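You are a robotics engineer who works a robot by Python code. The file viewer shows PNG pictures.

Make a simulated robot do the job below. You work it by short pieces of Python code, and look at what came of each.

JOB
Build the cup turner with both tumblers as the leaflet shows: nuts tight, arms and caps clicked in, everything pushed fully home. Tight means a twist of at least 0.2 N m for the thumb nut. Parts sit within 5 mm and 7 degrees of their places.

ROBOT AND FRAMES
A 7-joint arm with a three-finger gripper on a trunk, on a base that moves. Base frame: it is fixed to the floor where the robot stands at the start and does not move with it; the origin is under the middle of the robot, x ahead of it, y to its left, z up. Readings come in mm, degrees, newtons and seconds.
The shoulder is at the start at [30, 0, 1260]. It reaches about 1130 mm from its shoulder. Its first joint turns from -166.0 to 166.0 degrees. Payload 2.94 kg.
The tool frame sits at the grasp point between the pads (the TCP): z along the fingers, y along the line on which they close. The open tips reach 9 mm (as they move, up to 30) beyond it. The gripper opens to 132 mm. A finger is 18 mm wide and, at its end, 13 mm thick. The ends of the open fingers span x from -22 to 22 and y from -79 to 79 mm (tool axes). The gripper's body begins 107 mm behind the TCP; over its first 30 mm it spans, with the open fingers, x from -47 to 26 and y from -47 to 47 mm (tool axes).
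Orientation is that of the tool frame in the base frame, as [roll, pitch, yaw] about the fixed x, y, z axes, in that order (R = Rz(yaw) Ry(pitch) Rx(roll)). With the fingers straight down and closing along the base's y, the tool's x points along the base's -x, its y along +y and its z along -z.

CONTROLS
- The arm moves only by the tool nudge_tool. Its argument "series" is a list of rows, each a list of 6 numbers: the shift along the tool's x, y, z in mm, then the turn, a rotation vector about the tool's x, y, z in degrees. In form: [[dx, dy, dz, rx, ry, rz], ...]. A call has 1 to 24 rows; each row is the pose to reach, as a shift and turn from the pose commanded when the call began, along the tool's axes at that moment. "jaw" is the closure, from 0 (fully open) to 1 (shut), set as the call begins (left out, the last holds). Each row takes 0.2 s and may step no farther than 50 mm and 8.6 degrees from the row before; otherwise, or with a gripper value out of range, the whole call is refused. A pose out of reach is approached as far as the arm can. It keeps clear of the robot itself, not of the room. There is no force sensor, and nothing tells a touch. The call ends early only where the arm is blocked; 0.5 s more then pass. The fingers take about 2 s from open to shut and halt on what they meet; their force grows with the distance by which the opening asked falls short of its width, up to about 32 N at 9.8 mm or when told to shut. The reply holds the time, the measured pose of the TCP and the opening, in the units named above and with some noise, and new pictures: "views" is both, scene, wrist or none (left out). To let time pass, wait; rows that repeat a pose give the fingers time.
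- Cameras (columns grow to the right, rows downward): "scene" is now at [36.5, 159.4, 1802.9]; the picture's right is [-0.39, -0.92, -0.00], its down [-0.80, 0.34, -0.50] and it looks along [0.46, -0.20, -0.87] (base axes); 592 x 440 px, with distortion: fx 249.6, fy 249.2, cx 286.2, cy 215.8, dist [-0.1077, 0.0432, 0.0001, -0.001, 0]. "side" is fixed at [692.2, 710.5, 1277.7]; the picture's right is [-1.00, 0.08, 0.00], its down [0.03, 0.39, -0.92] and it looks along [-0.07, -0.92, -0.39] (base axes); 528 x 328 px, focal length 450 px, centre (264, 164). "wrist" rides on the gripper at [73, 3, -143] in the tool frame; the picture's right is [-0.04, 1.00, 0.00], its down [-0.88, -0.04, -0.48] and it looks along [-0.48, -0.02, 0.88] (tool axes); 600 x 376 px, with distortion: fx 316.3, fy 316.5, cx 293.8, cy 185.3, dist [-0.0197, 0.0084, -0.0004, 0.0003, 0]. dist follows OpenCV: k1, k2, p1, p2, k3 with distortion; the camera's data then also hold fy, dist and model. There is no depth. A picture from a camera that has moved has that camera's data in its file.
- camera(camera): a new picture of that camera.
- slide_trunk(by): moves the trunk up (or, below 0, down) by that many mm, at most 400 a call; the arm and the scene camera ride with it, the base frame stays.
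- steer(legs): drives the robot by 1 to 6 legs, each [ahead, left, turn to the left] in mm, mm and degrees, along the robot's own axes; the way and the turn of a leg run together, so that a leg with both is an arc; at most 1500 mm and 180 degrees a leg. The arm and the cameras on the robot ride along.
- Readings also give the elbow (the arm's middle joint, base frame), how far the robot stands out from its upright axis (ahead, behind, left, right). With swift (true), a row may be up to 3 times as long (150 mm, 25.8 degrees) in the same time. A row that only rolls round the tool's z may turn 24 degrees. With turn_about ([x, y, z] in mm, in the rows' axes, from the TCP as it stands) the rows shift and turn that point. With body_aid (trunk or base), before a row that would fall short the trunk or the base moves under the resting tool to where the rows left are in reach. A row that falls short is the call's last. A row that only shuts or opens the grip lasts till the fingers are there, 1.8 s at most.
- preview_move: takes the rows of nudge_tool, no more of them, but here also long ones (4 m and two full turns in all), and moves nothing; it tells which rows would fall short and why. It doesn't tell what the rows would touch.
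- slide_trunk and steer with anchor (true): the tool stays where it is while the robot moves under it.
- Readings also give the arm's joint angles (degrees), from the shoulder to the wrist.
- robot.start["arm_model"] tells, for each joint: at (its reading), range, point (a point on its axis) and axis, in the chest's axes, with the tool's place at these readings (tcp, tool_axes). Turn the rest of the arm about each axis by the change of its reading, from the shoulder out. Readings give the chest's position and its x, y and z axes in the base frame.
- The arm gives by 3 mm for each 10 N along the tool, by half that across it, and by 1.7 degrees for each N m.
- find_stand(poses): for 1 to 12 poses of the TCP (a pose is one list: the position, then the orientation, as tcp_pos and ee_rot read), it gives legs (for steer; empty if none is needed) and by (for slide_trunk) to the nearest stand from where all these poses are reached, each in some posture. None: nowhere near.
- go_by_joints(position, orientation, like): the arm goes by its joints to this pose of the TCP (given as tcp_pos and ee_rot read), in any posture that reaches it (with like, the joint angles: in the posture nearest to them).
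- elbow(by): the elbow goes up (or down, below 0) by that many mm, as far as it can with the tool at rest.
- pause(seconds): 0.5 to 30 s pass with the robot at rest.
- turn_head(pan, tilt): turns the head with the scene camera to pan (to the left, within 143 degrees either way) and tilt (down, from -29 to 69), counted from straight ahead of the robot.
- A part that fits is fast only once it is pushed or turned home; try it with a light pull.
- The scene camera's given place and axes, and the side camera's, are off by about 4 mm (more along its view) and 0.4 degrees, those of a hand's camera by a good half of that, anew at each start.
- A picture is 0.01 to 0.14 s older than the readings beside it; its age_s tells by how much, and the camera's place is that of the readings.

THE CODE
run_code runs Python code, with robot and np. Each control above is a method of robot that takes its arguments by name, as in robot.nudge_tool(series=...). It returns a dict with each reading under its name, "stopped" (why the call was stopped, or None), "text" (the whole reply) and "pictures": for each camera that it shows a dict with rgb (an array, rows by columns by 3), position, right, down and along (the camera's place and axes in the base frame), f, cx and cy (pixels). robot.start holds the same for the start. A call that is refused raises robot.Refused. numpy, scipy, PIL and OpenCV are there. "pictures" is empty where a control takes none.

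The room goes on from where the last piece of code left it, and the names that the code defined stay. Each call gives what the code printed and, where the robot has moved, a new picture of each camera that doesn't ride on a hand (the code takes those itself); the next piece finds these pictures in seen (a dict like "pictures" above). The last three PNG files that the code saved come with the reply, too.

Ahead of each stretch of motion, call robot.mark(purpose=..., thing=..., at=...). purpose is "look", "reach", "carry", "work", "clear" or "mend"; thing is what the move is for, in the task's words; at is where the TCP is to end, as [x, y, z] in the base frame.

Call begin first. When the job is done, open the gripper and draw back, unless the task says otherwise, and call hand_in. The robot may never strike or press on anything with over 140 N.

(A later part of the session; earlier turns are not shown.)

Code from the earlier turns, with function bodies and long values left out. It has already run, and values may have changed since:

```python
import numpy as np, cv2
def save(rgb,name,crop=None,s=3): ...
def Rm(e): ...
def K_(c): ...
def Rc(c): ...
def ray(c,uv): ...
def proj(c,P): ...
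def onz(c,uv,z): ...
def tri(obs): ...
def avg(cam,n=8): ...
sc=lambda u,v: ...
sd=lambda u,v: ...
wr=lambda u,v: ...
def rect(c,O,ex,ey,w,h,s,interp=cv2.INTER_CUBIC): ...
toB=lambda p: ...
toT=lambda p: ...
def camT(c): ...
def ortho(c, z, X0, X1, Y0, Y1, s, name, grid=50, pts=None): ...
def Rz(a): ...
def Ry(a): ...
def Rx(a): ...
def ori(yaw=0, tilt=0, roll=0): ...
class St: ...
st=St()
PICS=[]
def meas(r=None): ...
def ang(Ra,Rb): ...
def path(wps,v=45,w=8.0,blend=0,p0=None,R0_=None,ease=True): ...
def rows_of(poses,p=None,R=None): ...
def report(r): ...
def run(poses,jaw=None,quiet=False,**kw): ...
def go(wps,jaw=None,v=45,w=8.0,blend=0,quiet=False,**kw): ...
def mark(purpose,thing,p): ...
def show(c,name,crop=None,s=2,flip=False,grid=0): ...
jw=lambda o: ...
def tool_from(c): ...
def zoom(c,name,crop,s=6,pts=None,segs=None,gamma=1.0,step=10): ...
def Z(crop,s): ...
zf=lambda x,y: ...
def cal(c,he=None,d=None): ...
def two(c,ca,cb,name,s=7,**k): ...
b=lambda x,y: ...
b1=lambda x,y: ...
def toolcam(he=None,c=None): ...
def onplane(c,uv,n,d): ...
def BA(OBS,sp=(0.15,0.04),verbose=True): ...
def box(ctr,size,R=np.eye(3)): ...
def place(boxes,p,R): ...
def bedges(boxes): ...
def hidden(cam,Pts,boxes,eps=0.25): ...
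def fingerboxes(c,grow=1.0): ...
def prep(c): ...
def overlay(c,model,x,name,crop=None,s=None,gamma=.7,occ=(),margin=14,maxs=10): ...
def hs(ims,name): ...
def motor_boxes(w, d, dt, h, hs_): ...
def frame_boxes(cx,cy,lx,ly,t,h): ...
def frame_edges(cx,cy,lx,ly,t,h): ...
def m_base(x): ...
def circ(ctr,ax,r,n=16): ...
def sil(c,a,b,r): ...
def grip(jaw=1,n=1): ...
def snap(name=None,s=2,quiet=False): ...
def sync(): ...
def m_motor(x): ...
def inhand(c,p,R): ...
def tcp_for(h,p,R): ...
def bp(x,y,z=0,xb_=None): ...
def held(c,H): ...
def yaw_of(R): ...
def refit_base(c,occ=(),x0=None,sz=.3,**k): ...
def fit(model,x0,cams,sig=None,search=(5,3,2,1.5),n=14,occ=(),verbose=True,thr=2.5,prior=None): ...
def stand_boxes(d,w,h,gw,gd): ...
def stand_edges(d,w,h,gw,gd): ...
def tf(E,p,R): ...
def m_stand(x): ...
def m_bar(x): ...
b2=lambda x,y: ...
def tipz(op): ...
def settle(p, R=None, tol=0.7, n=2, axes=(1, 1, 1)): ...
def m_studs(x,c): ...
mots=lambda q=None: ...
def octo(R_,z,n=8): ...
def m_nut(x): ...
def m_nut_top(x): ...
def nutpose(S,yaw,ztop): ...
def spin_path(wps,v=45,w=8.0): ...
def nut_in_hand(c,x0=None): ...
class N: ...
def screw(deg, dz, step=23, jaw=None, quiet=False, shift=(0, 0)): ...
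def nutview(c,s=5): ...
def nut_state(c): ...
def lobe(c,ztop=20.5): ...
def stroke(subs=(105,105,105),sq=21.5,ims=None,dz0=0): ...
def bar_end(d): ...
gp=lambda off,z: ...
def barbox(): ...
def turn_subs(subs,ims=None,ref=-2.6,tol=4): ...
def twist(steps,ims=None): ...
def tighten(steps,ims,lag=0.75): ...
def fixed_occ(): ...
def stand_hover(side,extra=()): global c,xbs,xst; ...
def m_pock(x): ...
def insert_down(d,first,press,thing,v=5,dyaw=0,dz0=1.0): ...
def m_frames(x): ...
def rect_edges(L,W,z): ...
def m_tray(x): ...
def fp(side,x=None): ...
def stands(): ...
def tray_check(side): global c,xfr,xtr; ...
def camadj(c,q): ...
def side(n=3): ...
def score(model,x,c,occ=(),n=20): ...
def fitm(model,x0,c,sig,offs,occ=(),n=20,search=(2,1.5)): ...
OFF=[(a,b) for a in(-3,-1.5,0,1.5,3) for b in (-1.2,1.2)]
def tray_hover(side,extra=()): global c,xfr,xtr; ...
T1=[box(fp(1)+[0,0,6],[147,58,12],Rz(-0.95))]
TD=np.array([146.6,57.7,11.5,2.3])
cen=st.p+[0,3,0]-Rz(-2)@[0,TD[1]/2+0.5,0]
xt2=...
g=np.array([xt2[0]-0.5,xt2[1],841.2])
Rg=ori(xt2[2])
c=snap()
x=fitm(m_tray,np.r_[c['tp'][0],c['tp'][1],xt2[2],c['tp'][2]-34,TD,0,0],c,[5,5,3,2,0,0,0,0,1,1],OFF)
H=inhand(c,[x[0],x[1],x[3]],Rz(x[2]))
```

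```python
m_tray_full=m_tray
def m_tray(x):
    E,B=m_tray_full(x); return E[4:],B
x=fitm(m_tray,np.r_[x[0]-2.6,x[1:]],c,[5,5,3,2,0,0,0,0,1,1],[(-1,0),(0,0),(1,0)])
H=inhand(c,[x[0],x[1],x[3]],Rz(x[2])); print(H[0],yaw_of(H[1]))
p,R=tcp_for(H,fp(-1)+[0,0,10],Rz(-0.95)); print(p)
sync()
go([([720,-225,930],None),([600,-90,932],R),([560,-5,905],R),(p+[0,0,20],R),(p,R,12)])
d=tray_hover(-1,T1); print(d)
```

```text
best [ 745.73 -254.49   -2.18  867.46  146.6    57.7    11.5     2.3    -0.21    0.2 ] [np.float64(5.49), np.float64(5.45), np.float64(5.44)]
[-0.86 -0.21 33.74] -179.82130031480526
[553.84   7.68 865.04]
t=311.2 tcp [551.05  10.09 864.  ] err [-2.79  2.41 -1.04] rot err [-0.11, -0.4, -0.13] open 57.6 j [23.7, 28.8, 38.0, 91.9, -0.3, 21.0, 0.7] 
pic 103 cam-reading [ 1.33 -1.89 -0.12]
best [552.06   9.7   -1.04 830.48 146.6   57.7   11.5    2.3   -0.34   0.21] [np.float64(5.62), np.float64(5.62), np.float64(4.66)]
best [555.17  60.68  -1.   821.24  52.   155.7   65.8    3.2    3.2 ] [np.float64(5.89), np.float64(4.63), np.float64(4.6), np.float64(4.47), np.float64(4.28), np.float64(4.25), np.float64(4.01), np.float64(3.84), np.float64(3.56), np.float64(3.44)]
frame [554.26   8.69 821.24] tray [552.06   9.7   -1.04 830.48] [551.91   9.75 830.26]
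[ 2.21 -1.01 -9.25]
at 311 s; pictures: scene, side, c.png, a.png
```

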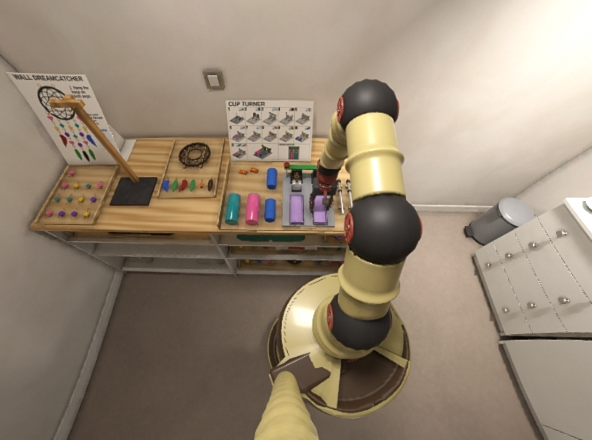

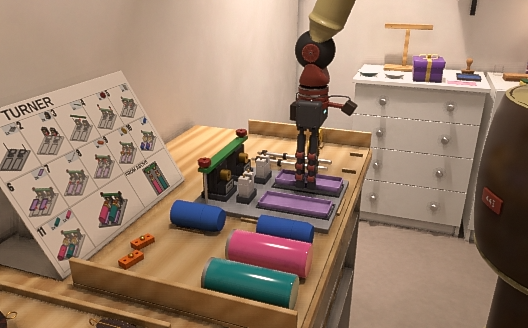

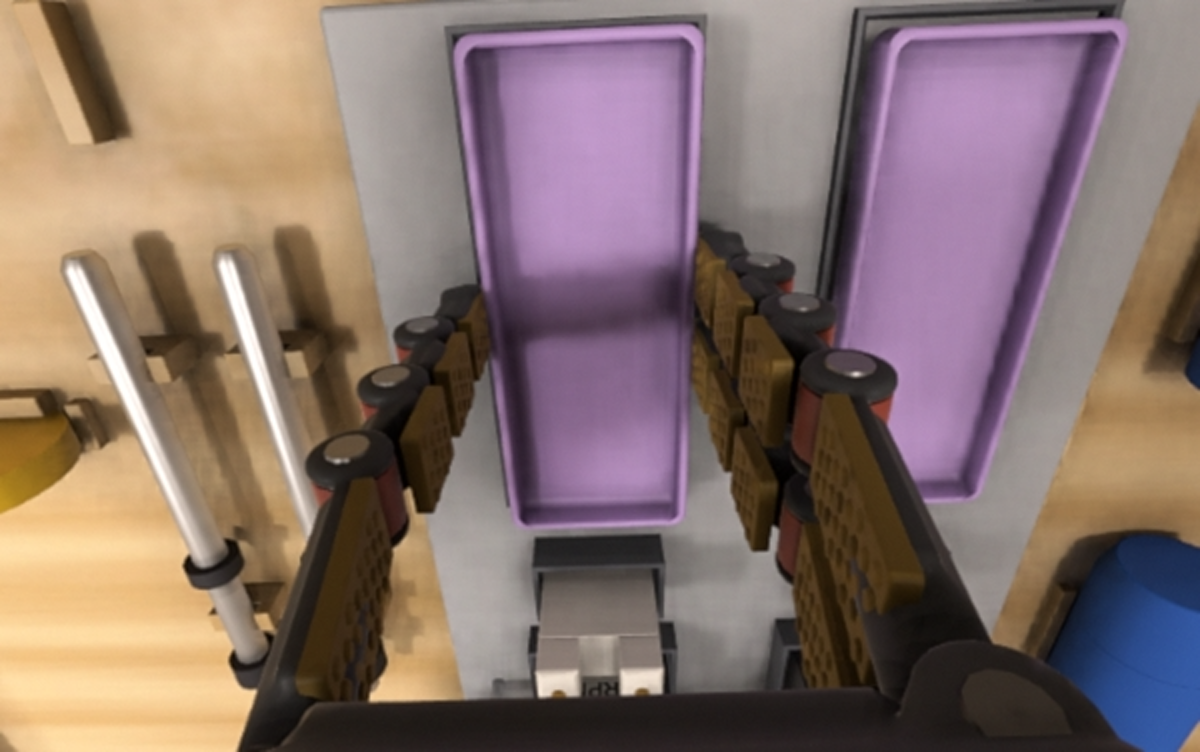

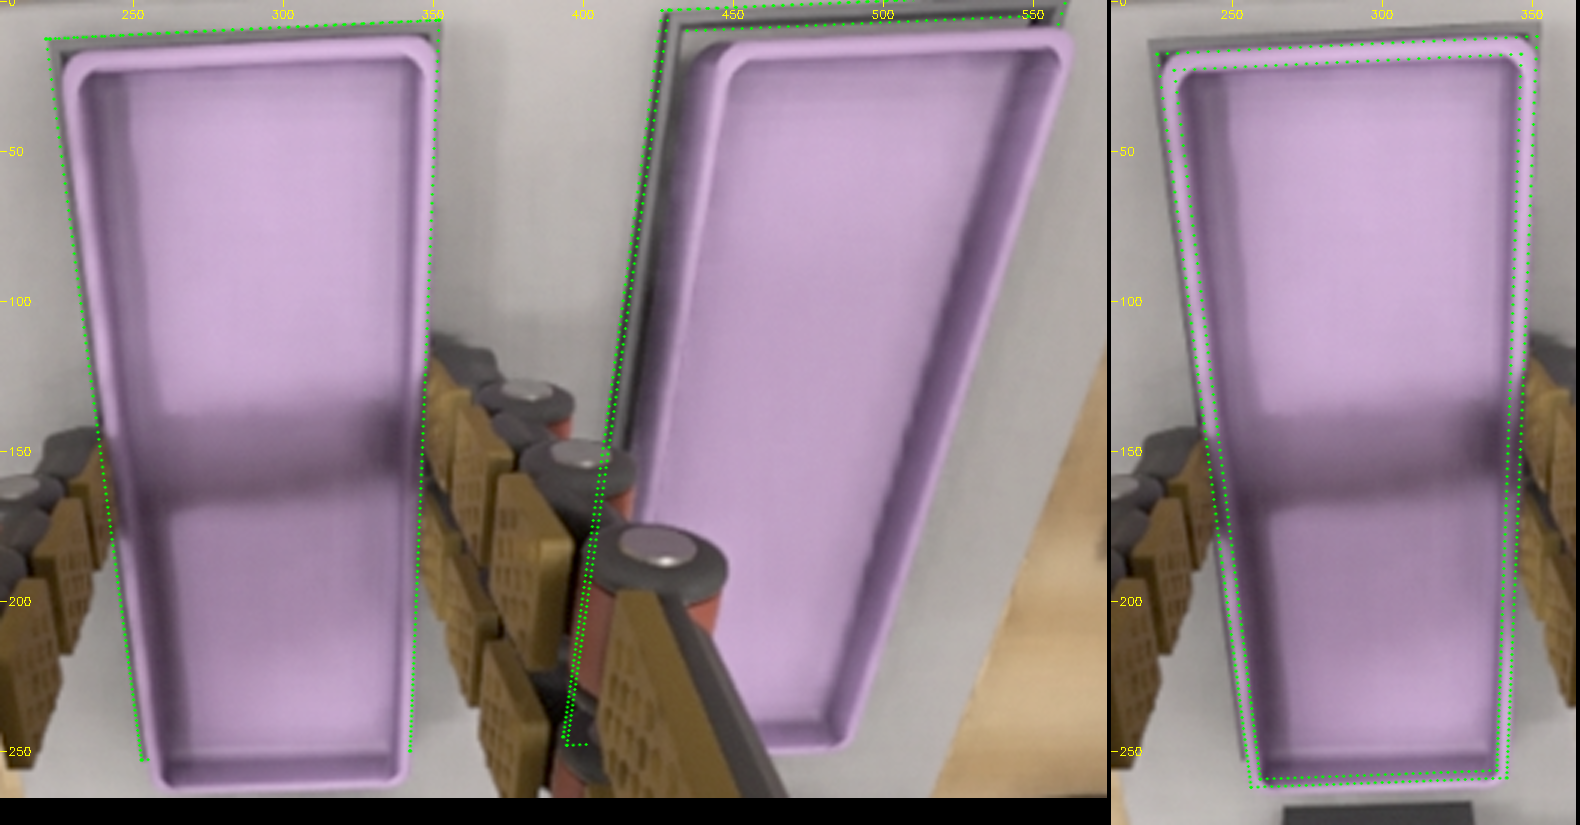

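```python
sync()
go([(st.p+[d[0],d[1],-4],None)],v=3)
d=tray_hover(-1,T1); print(d)
```

```text
t=312.0 tcp [553.35   7.27 862.6 ] err [ 0.09 -1.81  2.6 ] rot err [0.1, -0.0, -0.0] open 57.6 j [23.9, 29.4, 38.0, 91.4, -0.2, 21.0, 0.4] 
pic 104 cam-reading [ 1.16 -0.16 -2.77]
best [554.34   7.06  -1.07 829.2  146.6   57.7   11.5    2.3   -0.23   0.3 ] [np.float64(5.55), np.float64(5.55), np.float64(5.09)]
best [555.36  60.75  -1.02 821.36  52.   155.7   65.8    3.2    3.2 ] [np.float64(6.29), np.float64(6.28), np.float64(4.74), np.float64(4.71), np.float64(4.66), np.float64(4.56), np.float64(4.34), np.float64(4.29), np.float64(4.15), np.float64(3.76)]
frame [554.44   8.75 821.36] tray [554.34   7.06  -1.07 829.2 ] [554.21   6.99 828.86]
[ 0.09  1.69 -7.84]
at 312 s; pictures: scene, side, c.png, a.png
```

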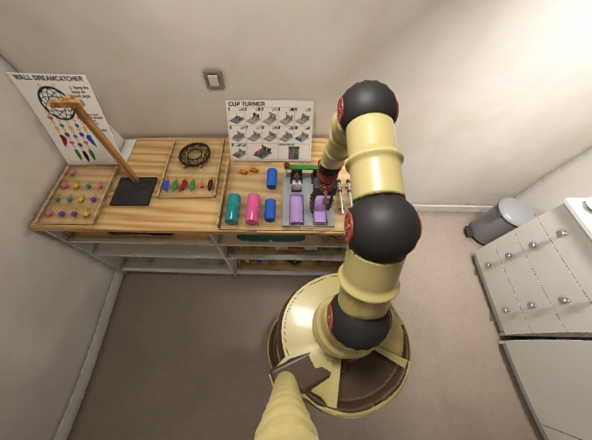

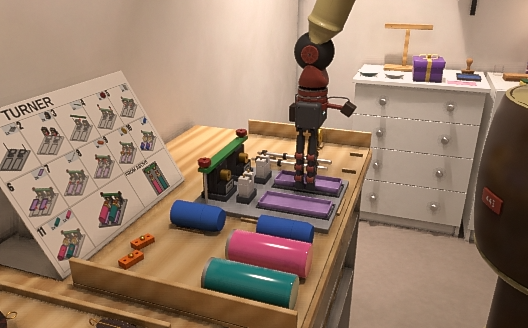

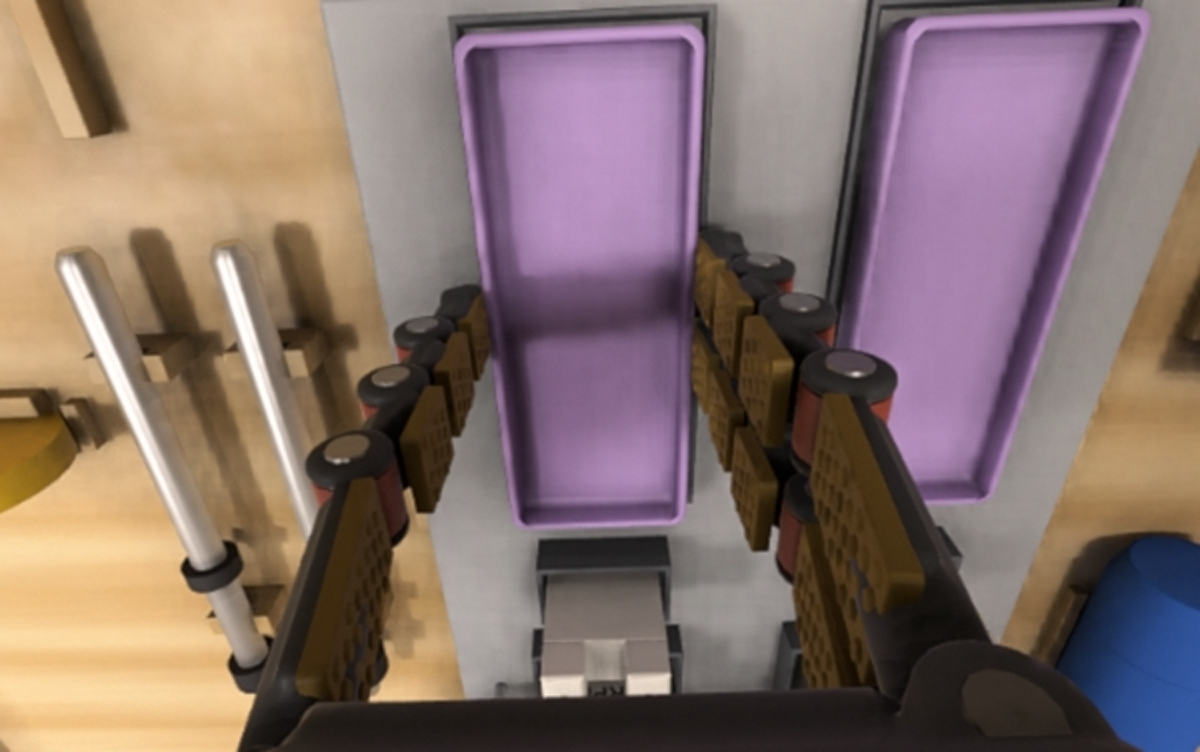

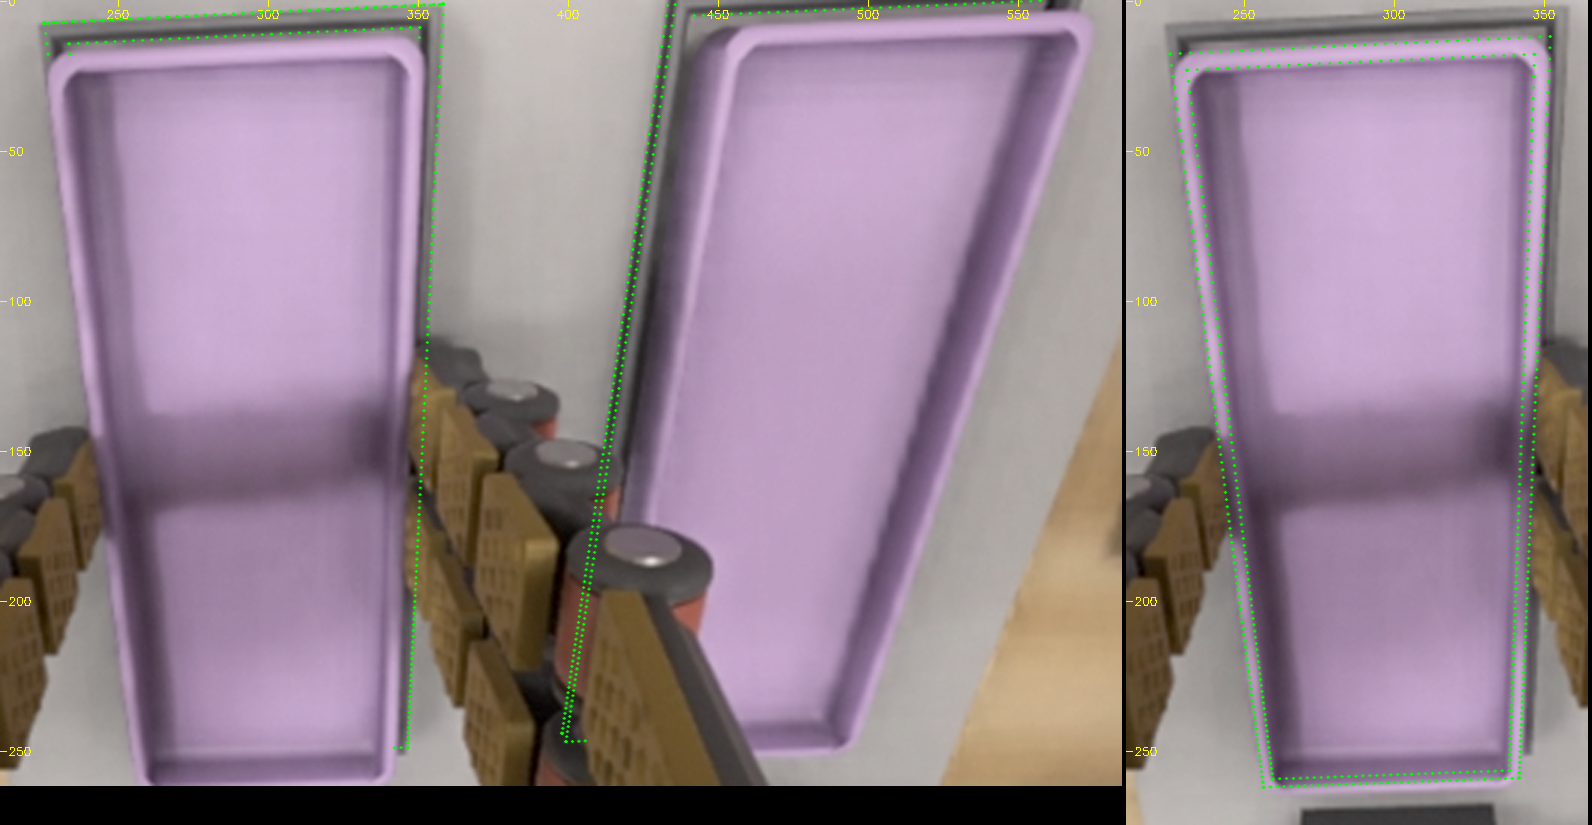

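```python
go([(st.p+[0,1.2,-3],None),(st.p+[0,1.2,-9.5],None)],v=3)
d=tray_hover(-1,T1); print(d)
```

```text
t=313.1 tcp [553.99   8.31 855.6 ] err [ 0.74 -1.97  5.1 ] rot err [0.5, -0.01, -0.0] open 57.6 j [23.8, 30.3, 38.0, 90.7, 0.6, 20.8, -0.2] 
pic 105 cam-reading [ 1.44 -0.21 -0.  ]
best [553.2    8.3   -1.02 822.91 146.6   57.7   11.5    2.3    0.2   -0.84] [np.float64(5.67), np.float64(5.66), np.float64(5.66)]
best [554.06  60.4   -1.17 819.1   52.   155.7   65.8    3.2    3.2 ] [np.float64(6.07), np.float64(6.06), np.float64(6.0), np.float64(5.78), np.float64(5.66), np.float64(5.42), np.float64(5.18), np.float64(4.83), np.float64(4.53), np.float64(4.42)]
frame [553.     8.41 819.1 ] tray [553.2    8.3   -1.02 822.91] [554.85   8.26 821.86]
[-0.2   0.11 -3.81]
at 313 s; pictures: scene, side, c.png, a.png
```

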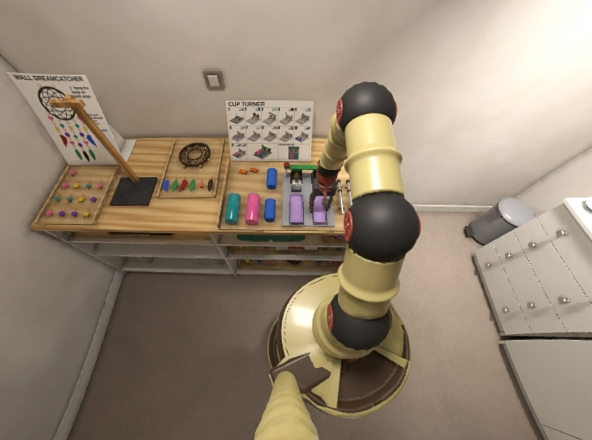

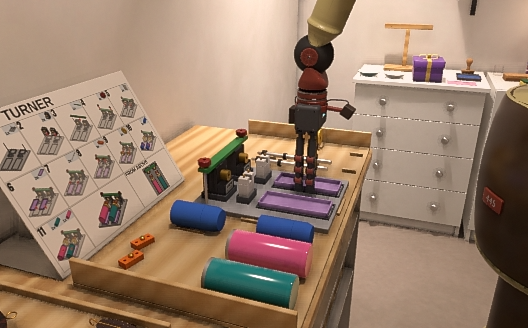

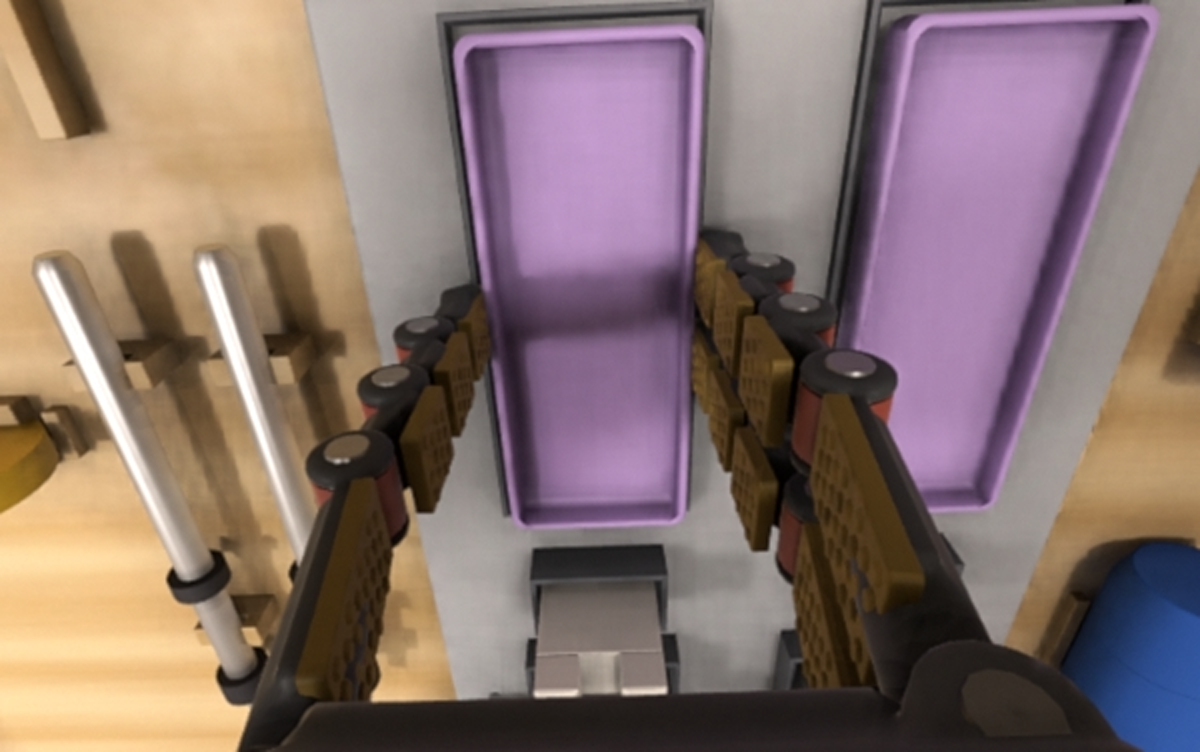

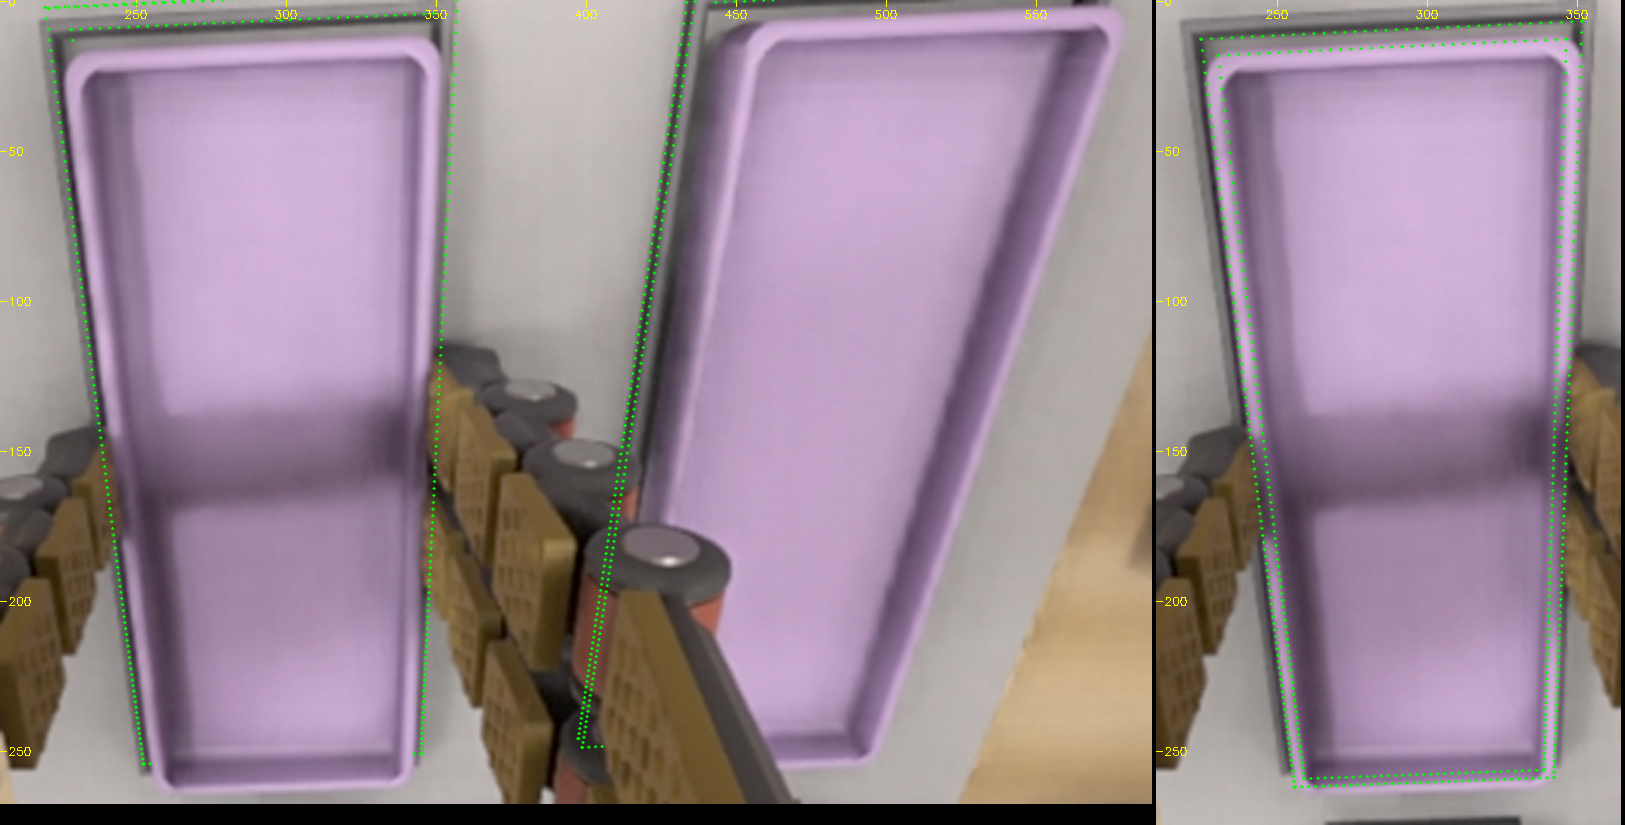

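```python
import inspect
print(st.p, yaw_of(st.R))
```

```text
[553.26  10.28 850.5 ] 179.1
at 313 s; pictures: none, as the robot has not moved
```

```python
print(len(PICS))
for i in [0,1,18,20,90,97,99,101,103,104,105]:
    c=PICS[i]; print(i, np.round(c['tp'],0), round(yaw_of(c['tR']),1))
```

```text
106
0 [ 451. -272. 1046.] -156.7
1 [ 600.   40. 1044.] -179.8
18 [ 640. -199.  869.] 154.8
20 [740. -43. 985.] -22.1
90 [ 788. -167.  881.] 88.7
97 [ 749. -263.  875.] 173.4
99 [554.  34. 855.] 179.0
101 [ 747. -264.  867.] 178.0
103 [551.  10. 864.] 179.1
104 [553.   7. 863.] 179.1
105 [554.   8. 856.] 179.1
at 313 s; pictures: none, as the robot has not moved
```

```python
show(PICS[0],'a.png',s=2); show(PICS[1],'b.png',s=2)
import glob; print(glob.glob('*.png'))
c=snap('c.png')
```

```text
['a.png', 'c.png', 'b.png']
pic 106 cam-reading [ 1.44 -0.21 -0.  ]
at 313 s; pictures: a.png, b.png, c.png
```

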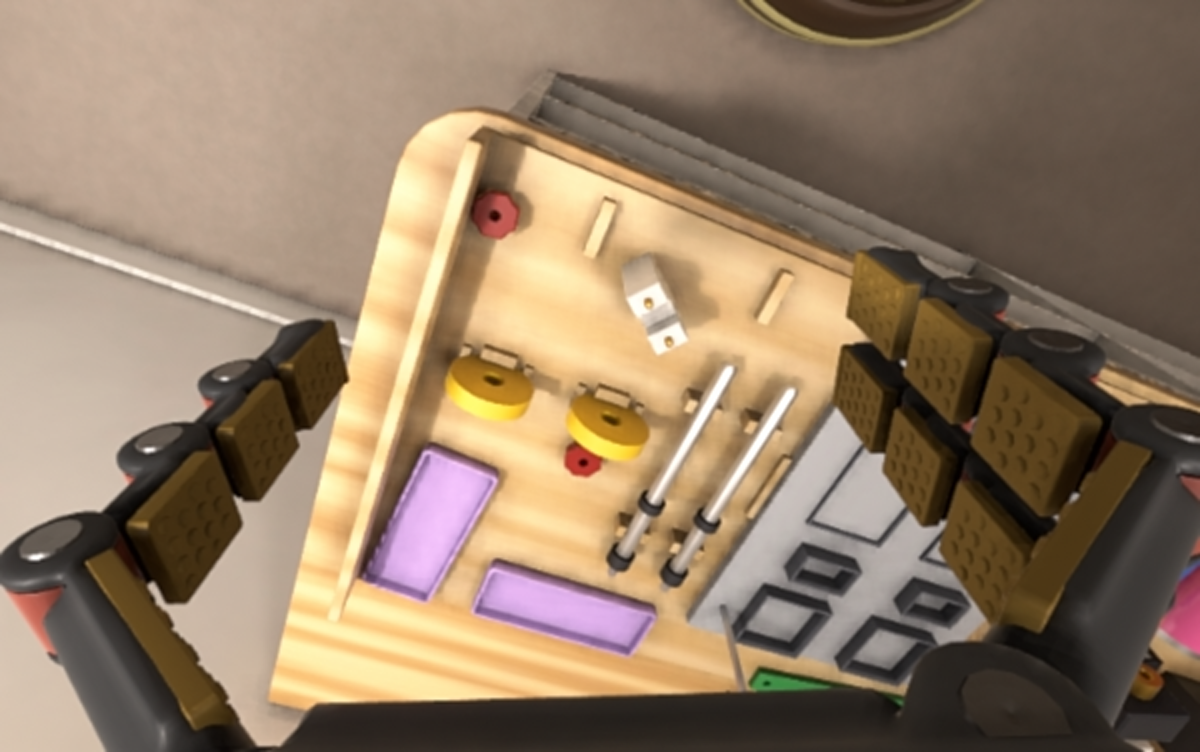

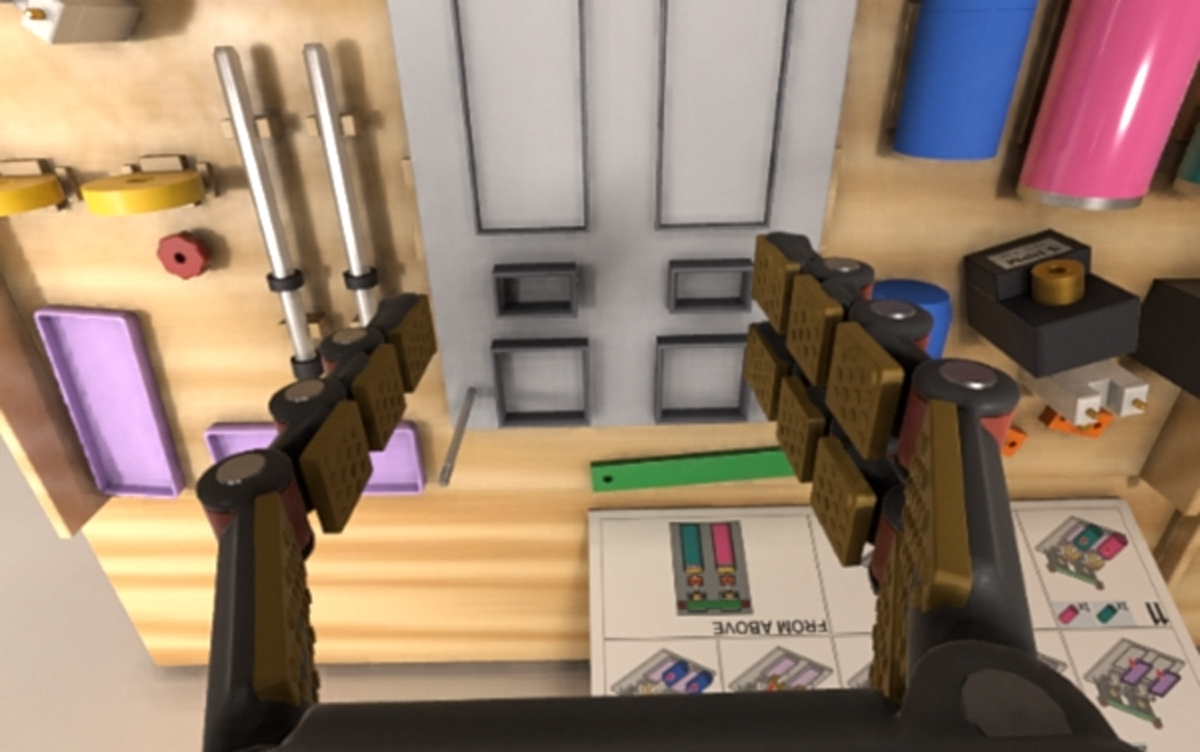

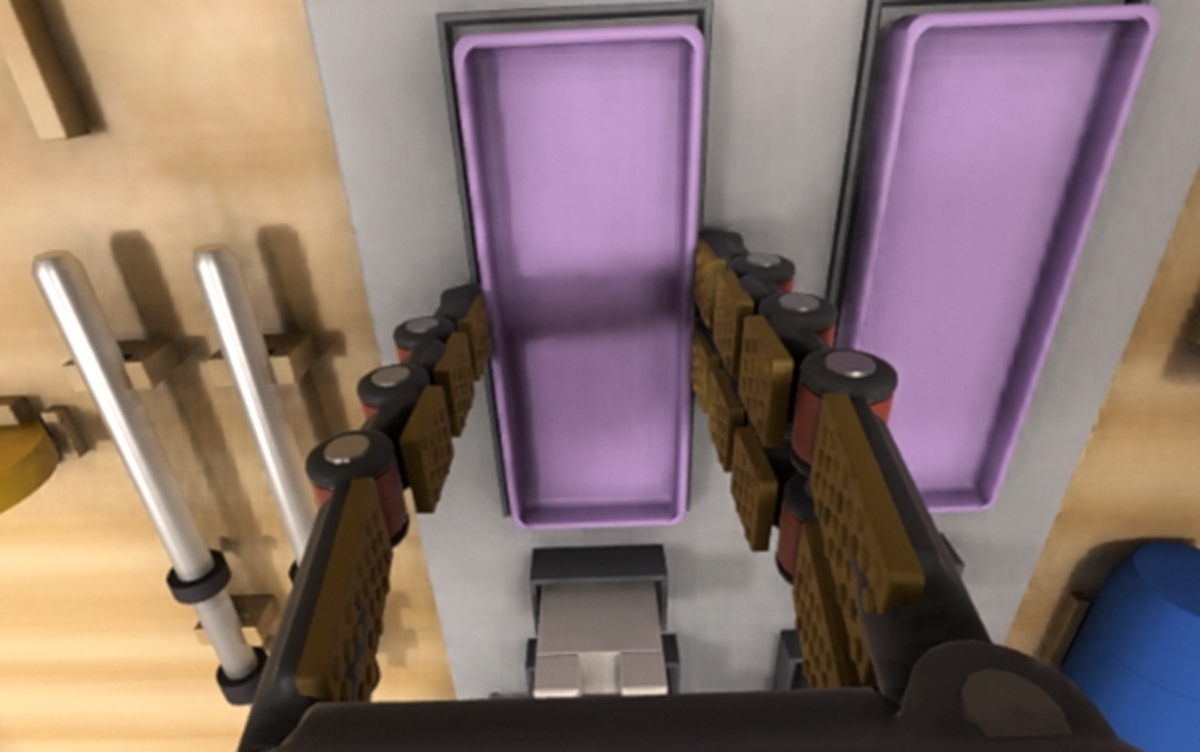

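```python
ims=[]
for i in [18,20,90,97,99,101,103,86,87,88,89,91,92,93,94,95,96,98,100,102]:
    c=cal(PICS[i]); q=proj(c,np.array([[740,-95,833],[740,-141,833],[530,-95,833],[530,-141,833]],float))
    print(i,np.round(c['tp']),np.round(q).tolist())
```

```text
18 [ 640. -199.  869.] [[502.0, 205.0], [434.0, 231.0], [401.0, -203.0], [296.0, -128.0]]
20 [740. -43. 985.] [[346.0, 79.0], [396.0, 56.0], [407.0, 246.0], [445.0, 233.0]]
90 [ 788. -167.  881.] [[196.0, 23.0], [212.0, 108.0], [-183.0, 50.0], [-120.0, 131.0]]
97 [ 749. -263.  875.] [[584.0, 88.0], [501.0, 101.0], [1306.0, -1632.0], [788.0, -1129.0]]
99 [554.  34. 855.] [[158.0, 367.0], [106.0, 369.0], [56.0, 133.0], [-26.0, 138.0]]
101 [ 747. -264.  867.] [[589.0, 119.0], [508.0, 125.0], [1432.0, -1472.0], [918.0, -1095.0]]
103 [551.  10. 864.] [[189.0, 357.0], [138.0, 359.0], [108.0, 130.0], [30.0, 134.0]]
86 [743. 352. 909.] [[237.0, 433.0], [234.0, 449.0], [80.0, 421.0], [85.0, 437.0]]
87 [738. 350. 865.] [[236.0, 474.0], [234.0, 488.0], [64.0, 461.0], [70.0, 477.0]]
88 [668. 113. 897.] [[386.0, 328.0], [384.0, 356.0], [178.0, 341.0], [190.0, 368.0]]
89 [668. 109. 878.] [[385.0, 346.0], [381.0, 375.0], [163.0, 354.0], [175.0, 382.0]]
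91 [ 794. -163.  842.] [[160.0, 38.0], [185.0, 138.0], [-323.0, 71.0], [-217.0, 167.0]]
92 [558. 112. 861.] [[72.0, 361.0], [21.0, 363.0], [-74.0, 131.0], [-155.0, 136.0]]
93 [555. 110. 856.] [[74.0, 368.0], [23.0, 369.0], [-76.0, 139.0], [-158.0, 144.0]]
94 [555. 111. 856.] [[71.0, 369.0], [20.0, 371.0], [-81.0, 140.0], [-164.0, 145.0]]
95 [555. 112. 857.] [[69.0, 367.0], [18.0, 369.0], [-84.0, 138.0], [-168.0, 142.0]]
96 [556. 113. 859.] [[69.0, 366.0], [18.0, 368.0], [-82.0, 137.0], [-165.0, 141.0]]
98 [ 749. -266.  841.] [[645.0, 100.0], [545.0, 115.0], [5681.0, -8811.0], [2203.0, -4496.0]]
100 [ 750. -265.  869.] [[593.0, 88.0], [509.0, 101.0], [1572.0, -2057.0], [902.0, -1381.0]]
102 [ 745. -254.  901.] [[530.0, 108.0], [461.0, 113.0], [771.0, -607.0], [591.0, -533.0]]
at 313 s; pictures: none, as the robot has not moved
```

```python
zoom(PICS[18],'a.png',(380,90,560,260),5,gamma=.8)
zoom(PICS[90],'b.png',(60,0,260,150),5,gamma=.8)
zoom(PICS[97],'c.png',(440,0,600,150),5,gamma=.8)
```

```text
at 313 s; pictures: a.png, b.png, c.png
```

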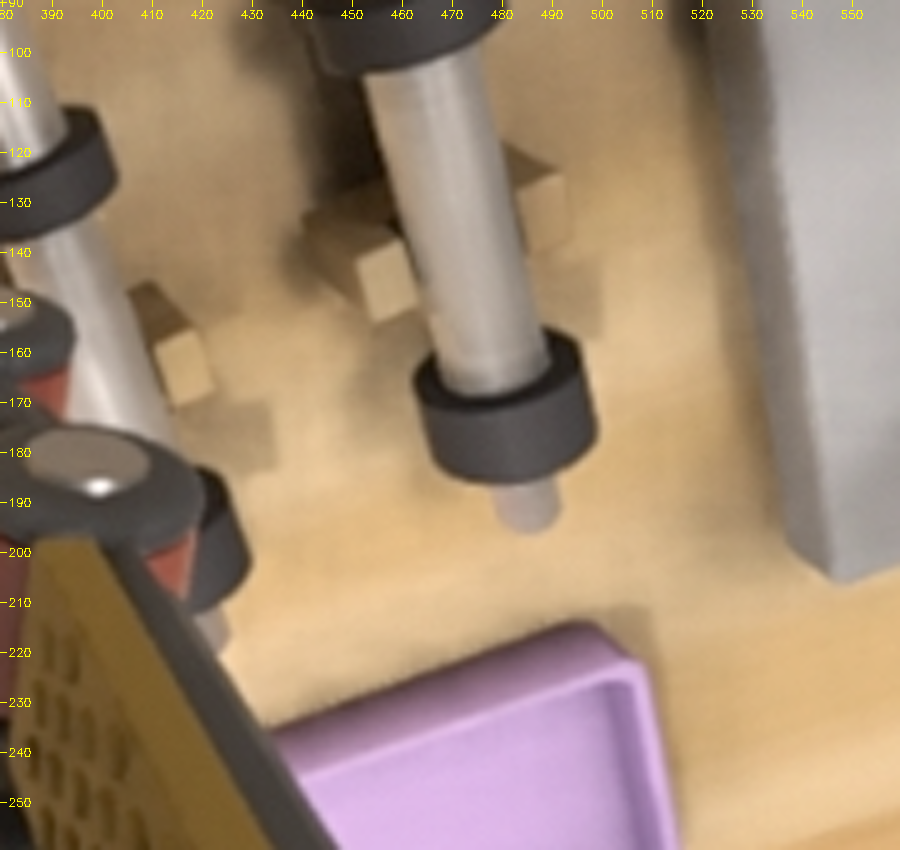

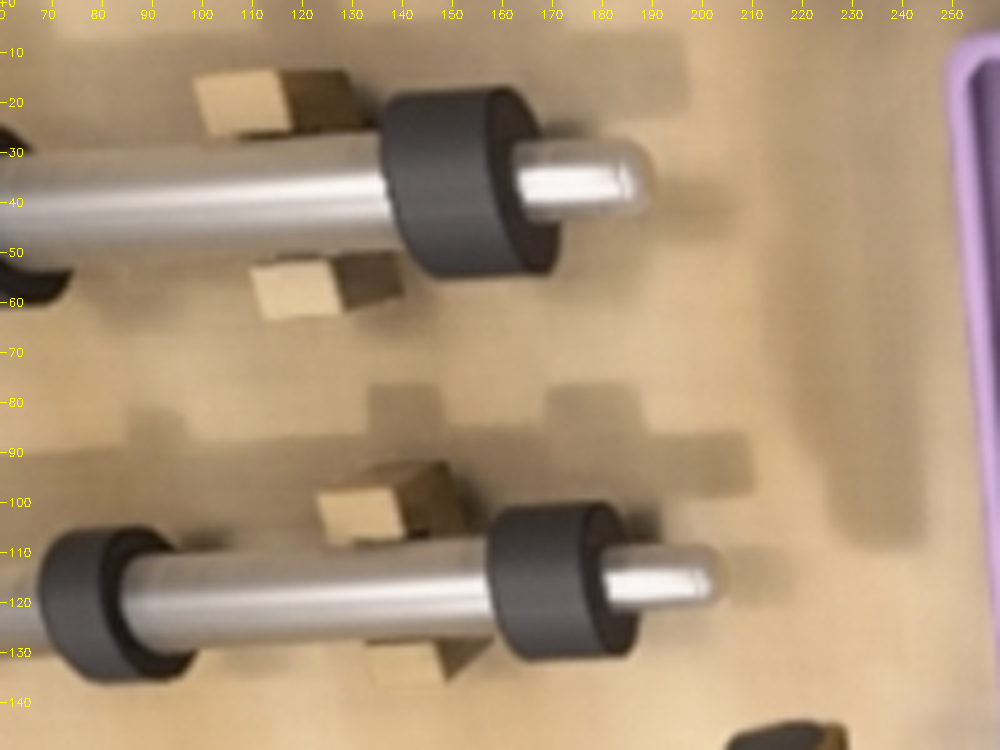

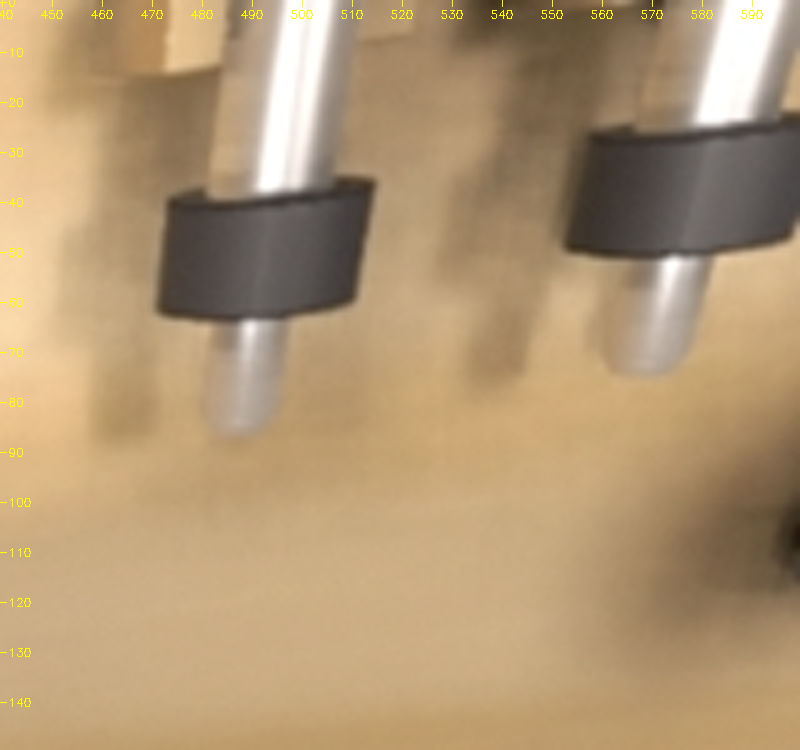

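```python
def vis_circ(c,ctr,ax,r,side_,n=24,full=False):
    # circle edges of a cylinder end (side_=+1: face looks along +ax); only the visible parts
    E=circ(ctr,ax,r,n); out=[]
    facevis=((c['position']-ctr)@ax)*side_>0
    for a,b in E:
        m=(a+b)/2; rad=m-ctr
        if (c['position']-m)@rad>0 or (facevis and full): out.append((a,b))
    return out
# AD: shaft r, collar r, collar1 len, collar2 near, collar2 far, length to the free end, pin len, pin r
AD=np.array([6,10,12,62,70,200,12,4.])
def arm_edges(c,p,R,D):
    rs,rc,l1,a2,b2,L,lp,rp=D; ax=R[:,0]; P=lambda s:p+ax*s
    E=[]
    E+=sil(c,P(0),P(-l1),rc)+sil(c,P(-a2),P(-b2),rc)
    E+=sil(c,P(-l1-5),P(-a2+6),rs)
    for s0,s1 in[(b2+6,b2+45),(b2+45,b2+85),(b2+85,L-5)]: E+=sil(c,P(-s0),P(-s1),rs)
    E+=sil(c,P(4),P(lp-rp*.8),rp)
    for s,sd in[(0,1),(-l1,-1),(-a2,1),(-b2,-1)]: E+=vis_circ(c,P(s),ax,rc,sd,n=14)
    return E
def armR(yaw,pit): return Rz(yaw)@Ry(pit)
def m_arms(x,c):
    E=[]
    for k in(0,1): E+=arm_edges(c,x[5*k:5*k+3],armR(*x[5*k+3:5*k+5]),x[10:18])
    return E,[]
c90,c18,c97,c106=[cal(PICS[i]) for i in(90,18,97,106)]
# triangulate the pin tips for a start
for uv90,uv18,uv97 in[((190,35),(486,196),(568,75)),((204,114),(423,220),(487,87))]:
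    print(tri([c90,c18,c97],[uv90,uv18,uv97]))
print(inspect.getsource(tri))
```

```text
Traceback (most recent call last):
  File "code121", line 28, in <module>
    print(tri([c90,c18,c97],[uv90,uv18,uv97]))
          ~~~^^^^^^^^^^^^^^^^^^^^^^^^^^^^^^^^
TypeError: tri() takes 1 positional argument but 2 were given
at 313 s; pictures: none, as the robot has not moved
```

```python
T_=[]
for uv90,uv18,uv97 in[((190,35),(486,196),(568,75)),((204,114),(423,220),(487,87))]:
    p,r=tri([(c90,uv90),(c18,uv18),(c97,uv97)]); print(p,r); T_.append(p)
z=T_[0][2]
print(onz(c90,(164,35),z),onz(c90,(143,36),z),onz(c90,(180,116),z),onz(c90,(163,117),z),onz(c90,(86,121),z),onz(c90,(74,121),z))
print(onz(c106,wr(215,250),z),onz(c106,wr(55,255),z),onz(c106,wr(198,577),z),onz(c106,wr(245,680),z))
```

```text
[ 733.23 -100.56  826.54] [0.2, 0.1, 0.3]
[ 732.55 -145.44  826.22] [0.5, 1.0, 0.7]
[718.85 -99.64 826.54] [706.89 -99.31 826.54] [ 717.03 -146.    826.54] [ 706.13 -145.87  826.54] [ 656.34 -144.95  826.54] [ 648.66 -144.41  826.54]
[529.3  -94.29 826.54] [ 527.81 -139.38  826.54] [ 651.78 -143.4   826.54] [ 711.46 -145.09  826.54]
at 313 s; pictures: none, as the robot has not moved
```

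```python
xa=np.array([718.5,-100.2,826.5,-1.7,0, 718,-145.5,826.5,-1.7,0, 6,10,12,62,70,190,14,4.])
c103=cal(PICS[103])
sig=[3,3,3,2,1]*2+[1,1,2,3,3,0,0,.5]
xa=fit(m_arms,xa,[c90,c18,c97,c106],sig=sig,search=(4,3,2,1.5),n=8)
overlay(c90,m_arms,xa,'a.png',crop=(0,0,230,150),s=4)
overlay(c106,m_arms,xa,'b.png',crop=(0,100,200,376),s=3)
overlay(c18,m_arms,xa,'c.png',crop=(300,0,560,260),s=3)
```

```text
fit [ 718.62 -100.19  825.99   -1.14   -0.9   717.9  -146.03  825.83   -1.12   -0.77    5.53    9.81   12.34   59.72   67.52  190.     14.      4.  ] sd [0.06 0.07 0.12 0.07 0.1  0.07 0.08 0.14 0.07 0.1  0.06 0.04 0.1  0.09 0.12 0.1 ] n [513, 318, 219, 63] med px [0.36, 0.43, 0.19, 0.34]
at 313 s; pictures: a.png, b.png, c.png
```

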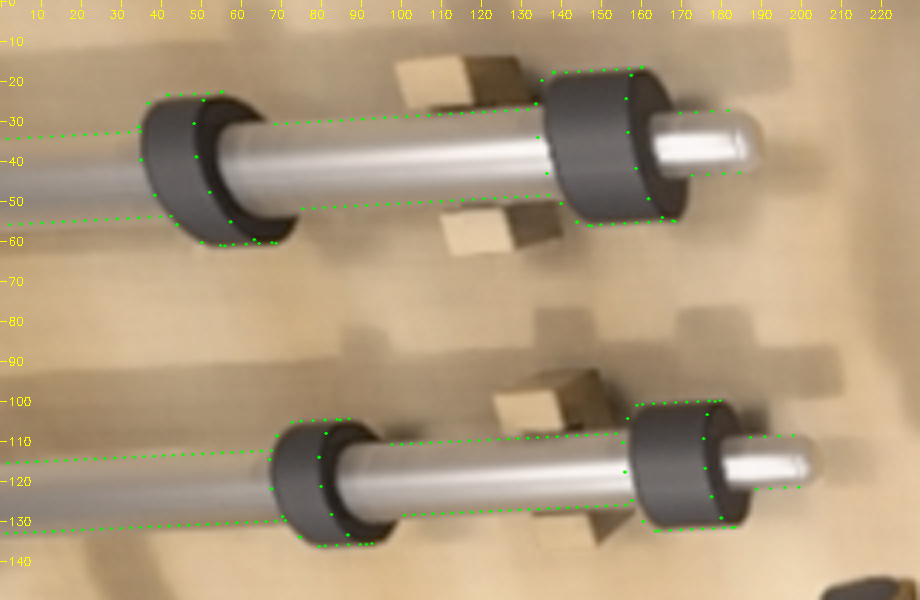

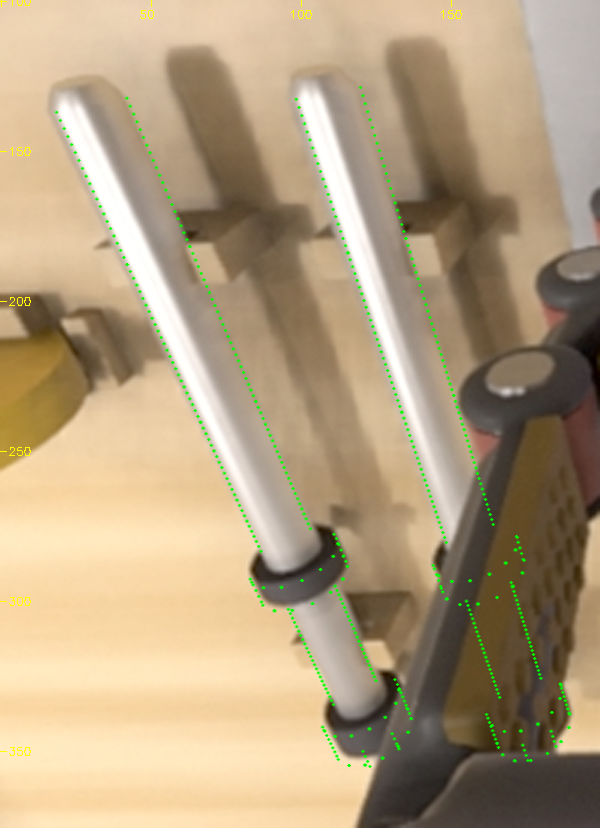

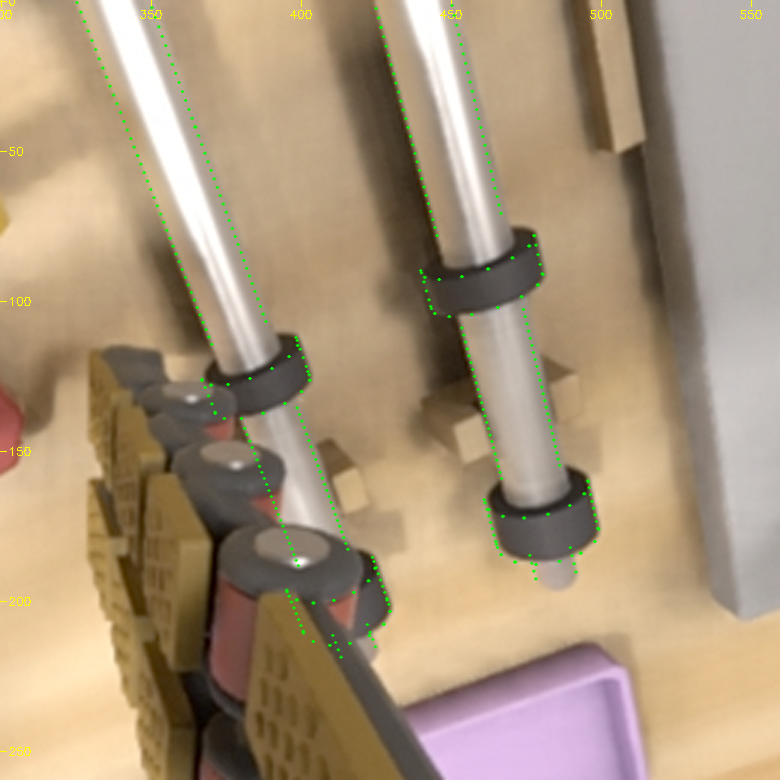

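```python
AD=np.array([5.8,9.9,12.2,59.8,67.7,190,14.5,4.])
pA=xa[0:3].copy(); RA=armR(xa[3],0); gA=pA+RA@[-93,0,0]; gA[2]=841.5
print(gA)
p0=meas()[0]
mark('clear','right drip tray',[p0[0],p0[1],885])
go([(np.array([st.p[0],st.p[1],856.0]),None)],v=6,quiet=True)
grip(jw(70))
go([(np.array([p0[0],p0[1],882]),None,20)],quiet=True)
mark('reach','arm',gA)
go([(np.array([gA[0]-15,gA[1]+20,882]),ori(xa[3]),35),(np.array([gA[0],gA[1],872]),ori(xa[3]),20)],jaw=jw(25))
c=snap('a.png')
```

```text
[625.64 -98.34 841.5 ]
t=314.8 tcp [554.06   9.42 856.4 ] err [ 0.8  -0.86  0.4 ] rot err [0.4, 0.09, -0.1] open 70.0 j [23.8, 30.0, 38.1, 91.0, 0.7, 20.8, -0.2] 
t=317.6 tcp [622.86 -99.77 873.6 ] err [-2.78 -1.43  1.6 ] rot err [0.1, -0.0, 0.24] open 25.1 j [34.1, 36.6, 32.6, 80.5, 0.2, 30.0, -10.2] 
pic 107 cam-reading [ 1.85 -0.66 -0.53]
at 318 s; pictures: scene, side, a.png
```

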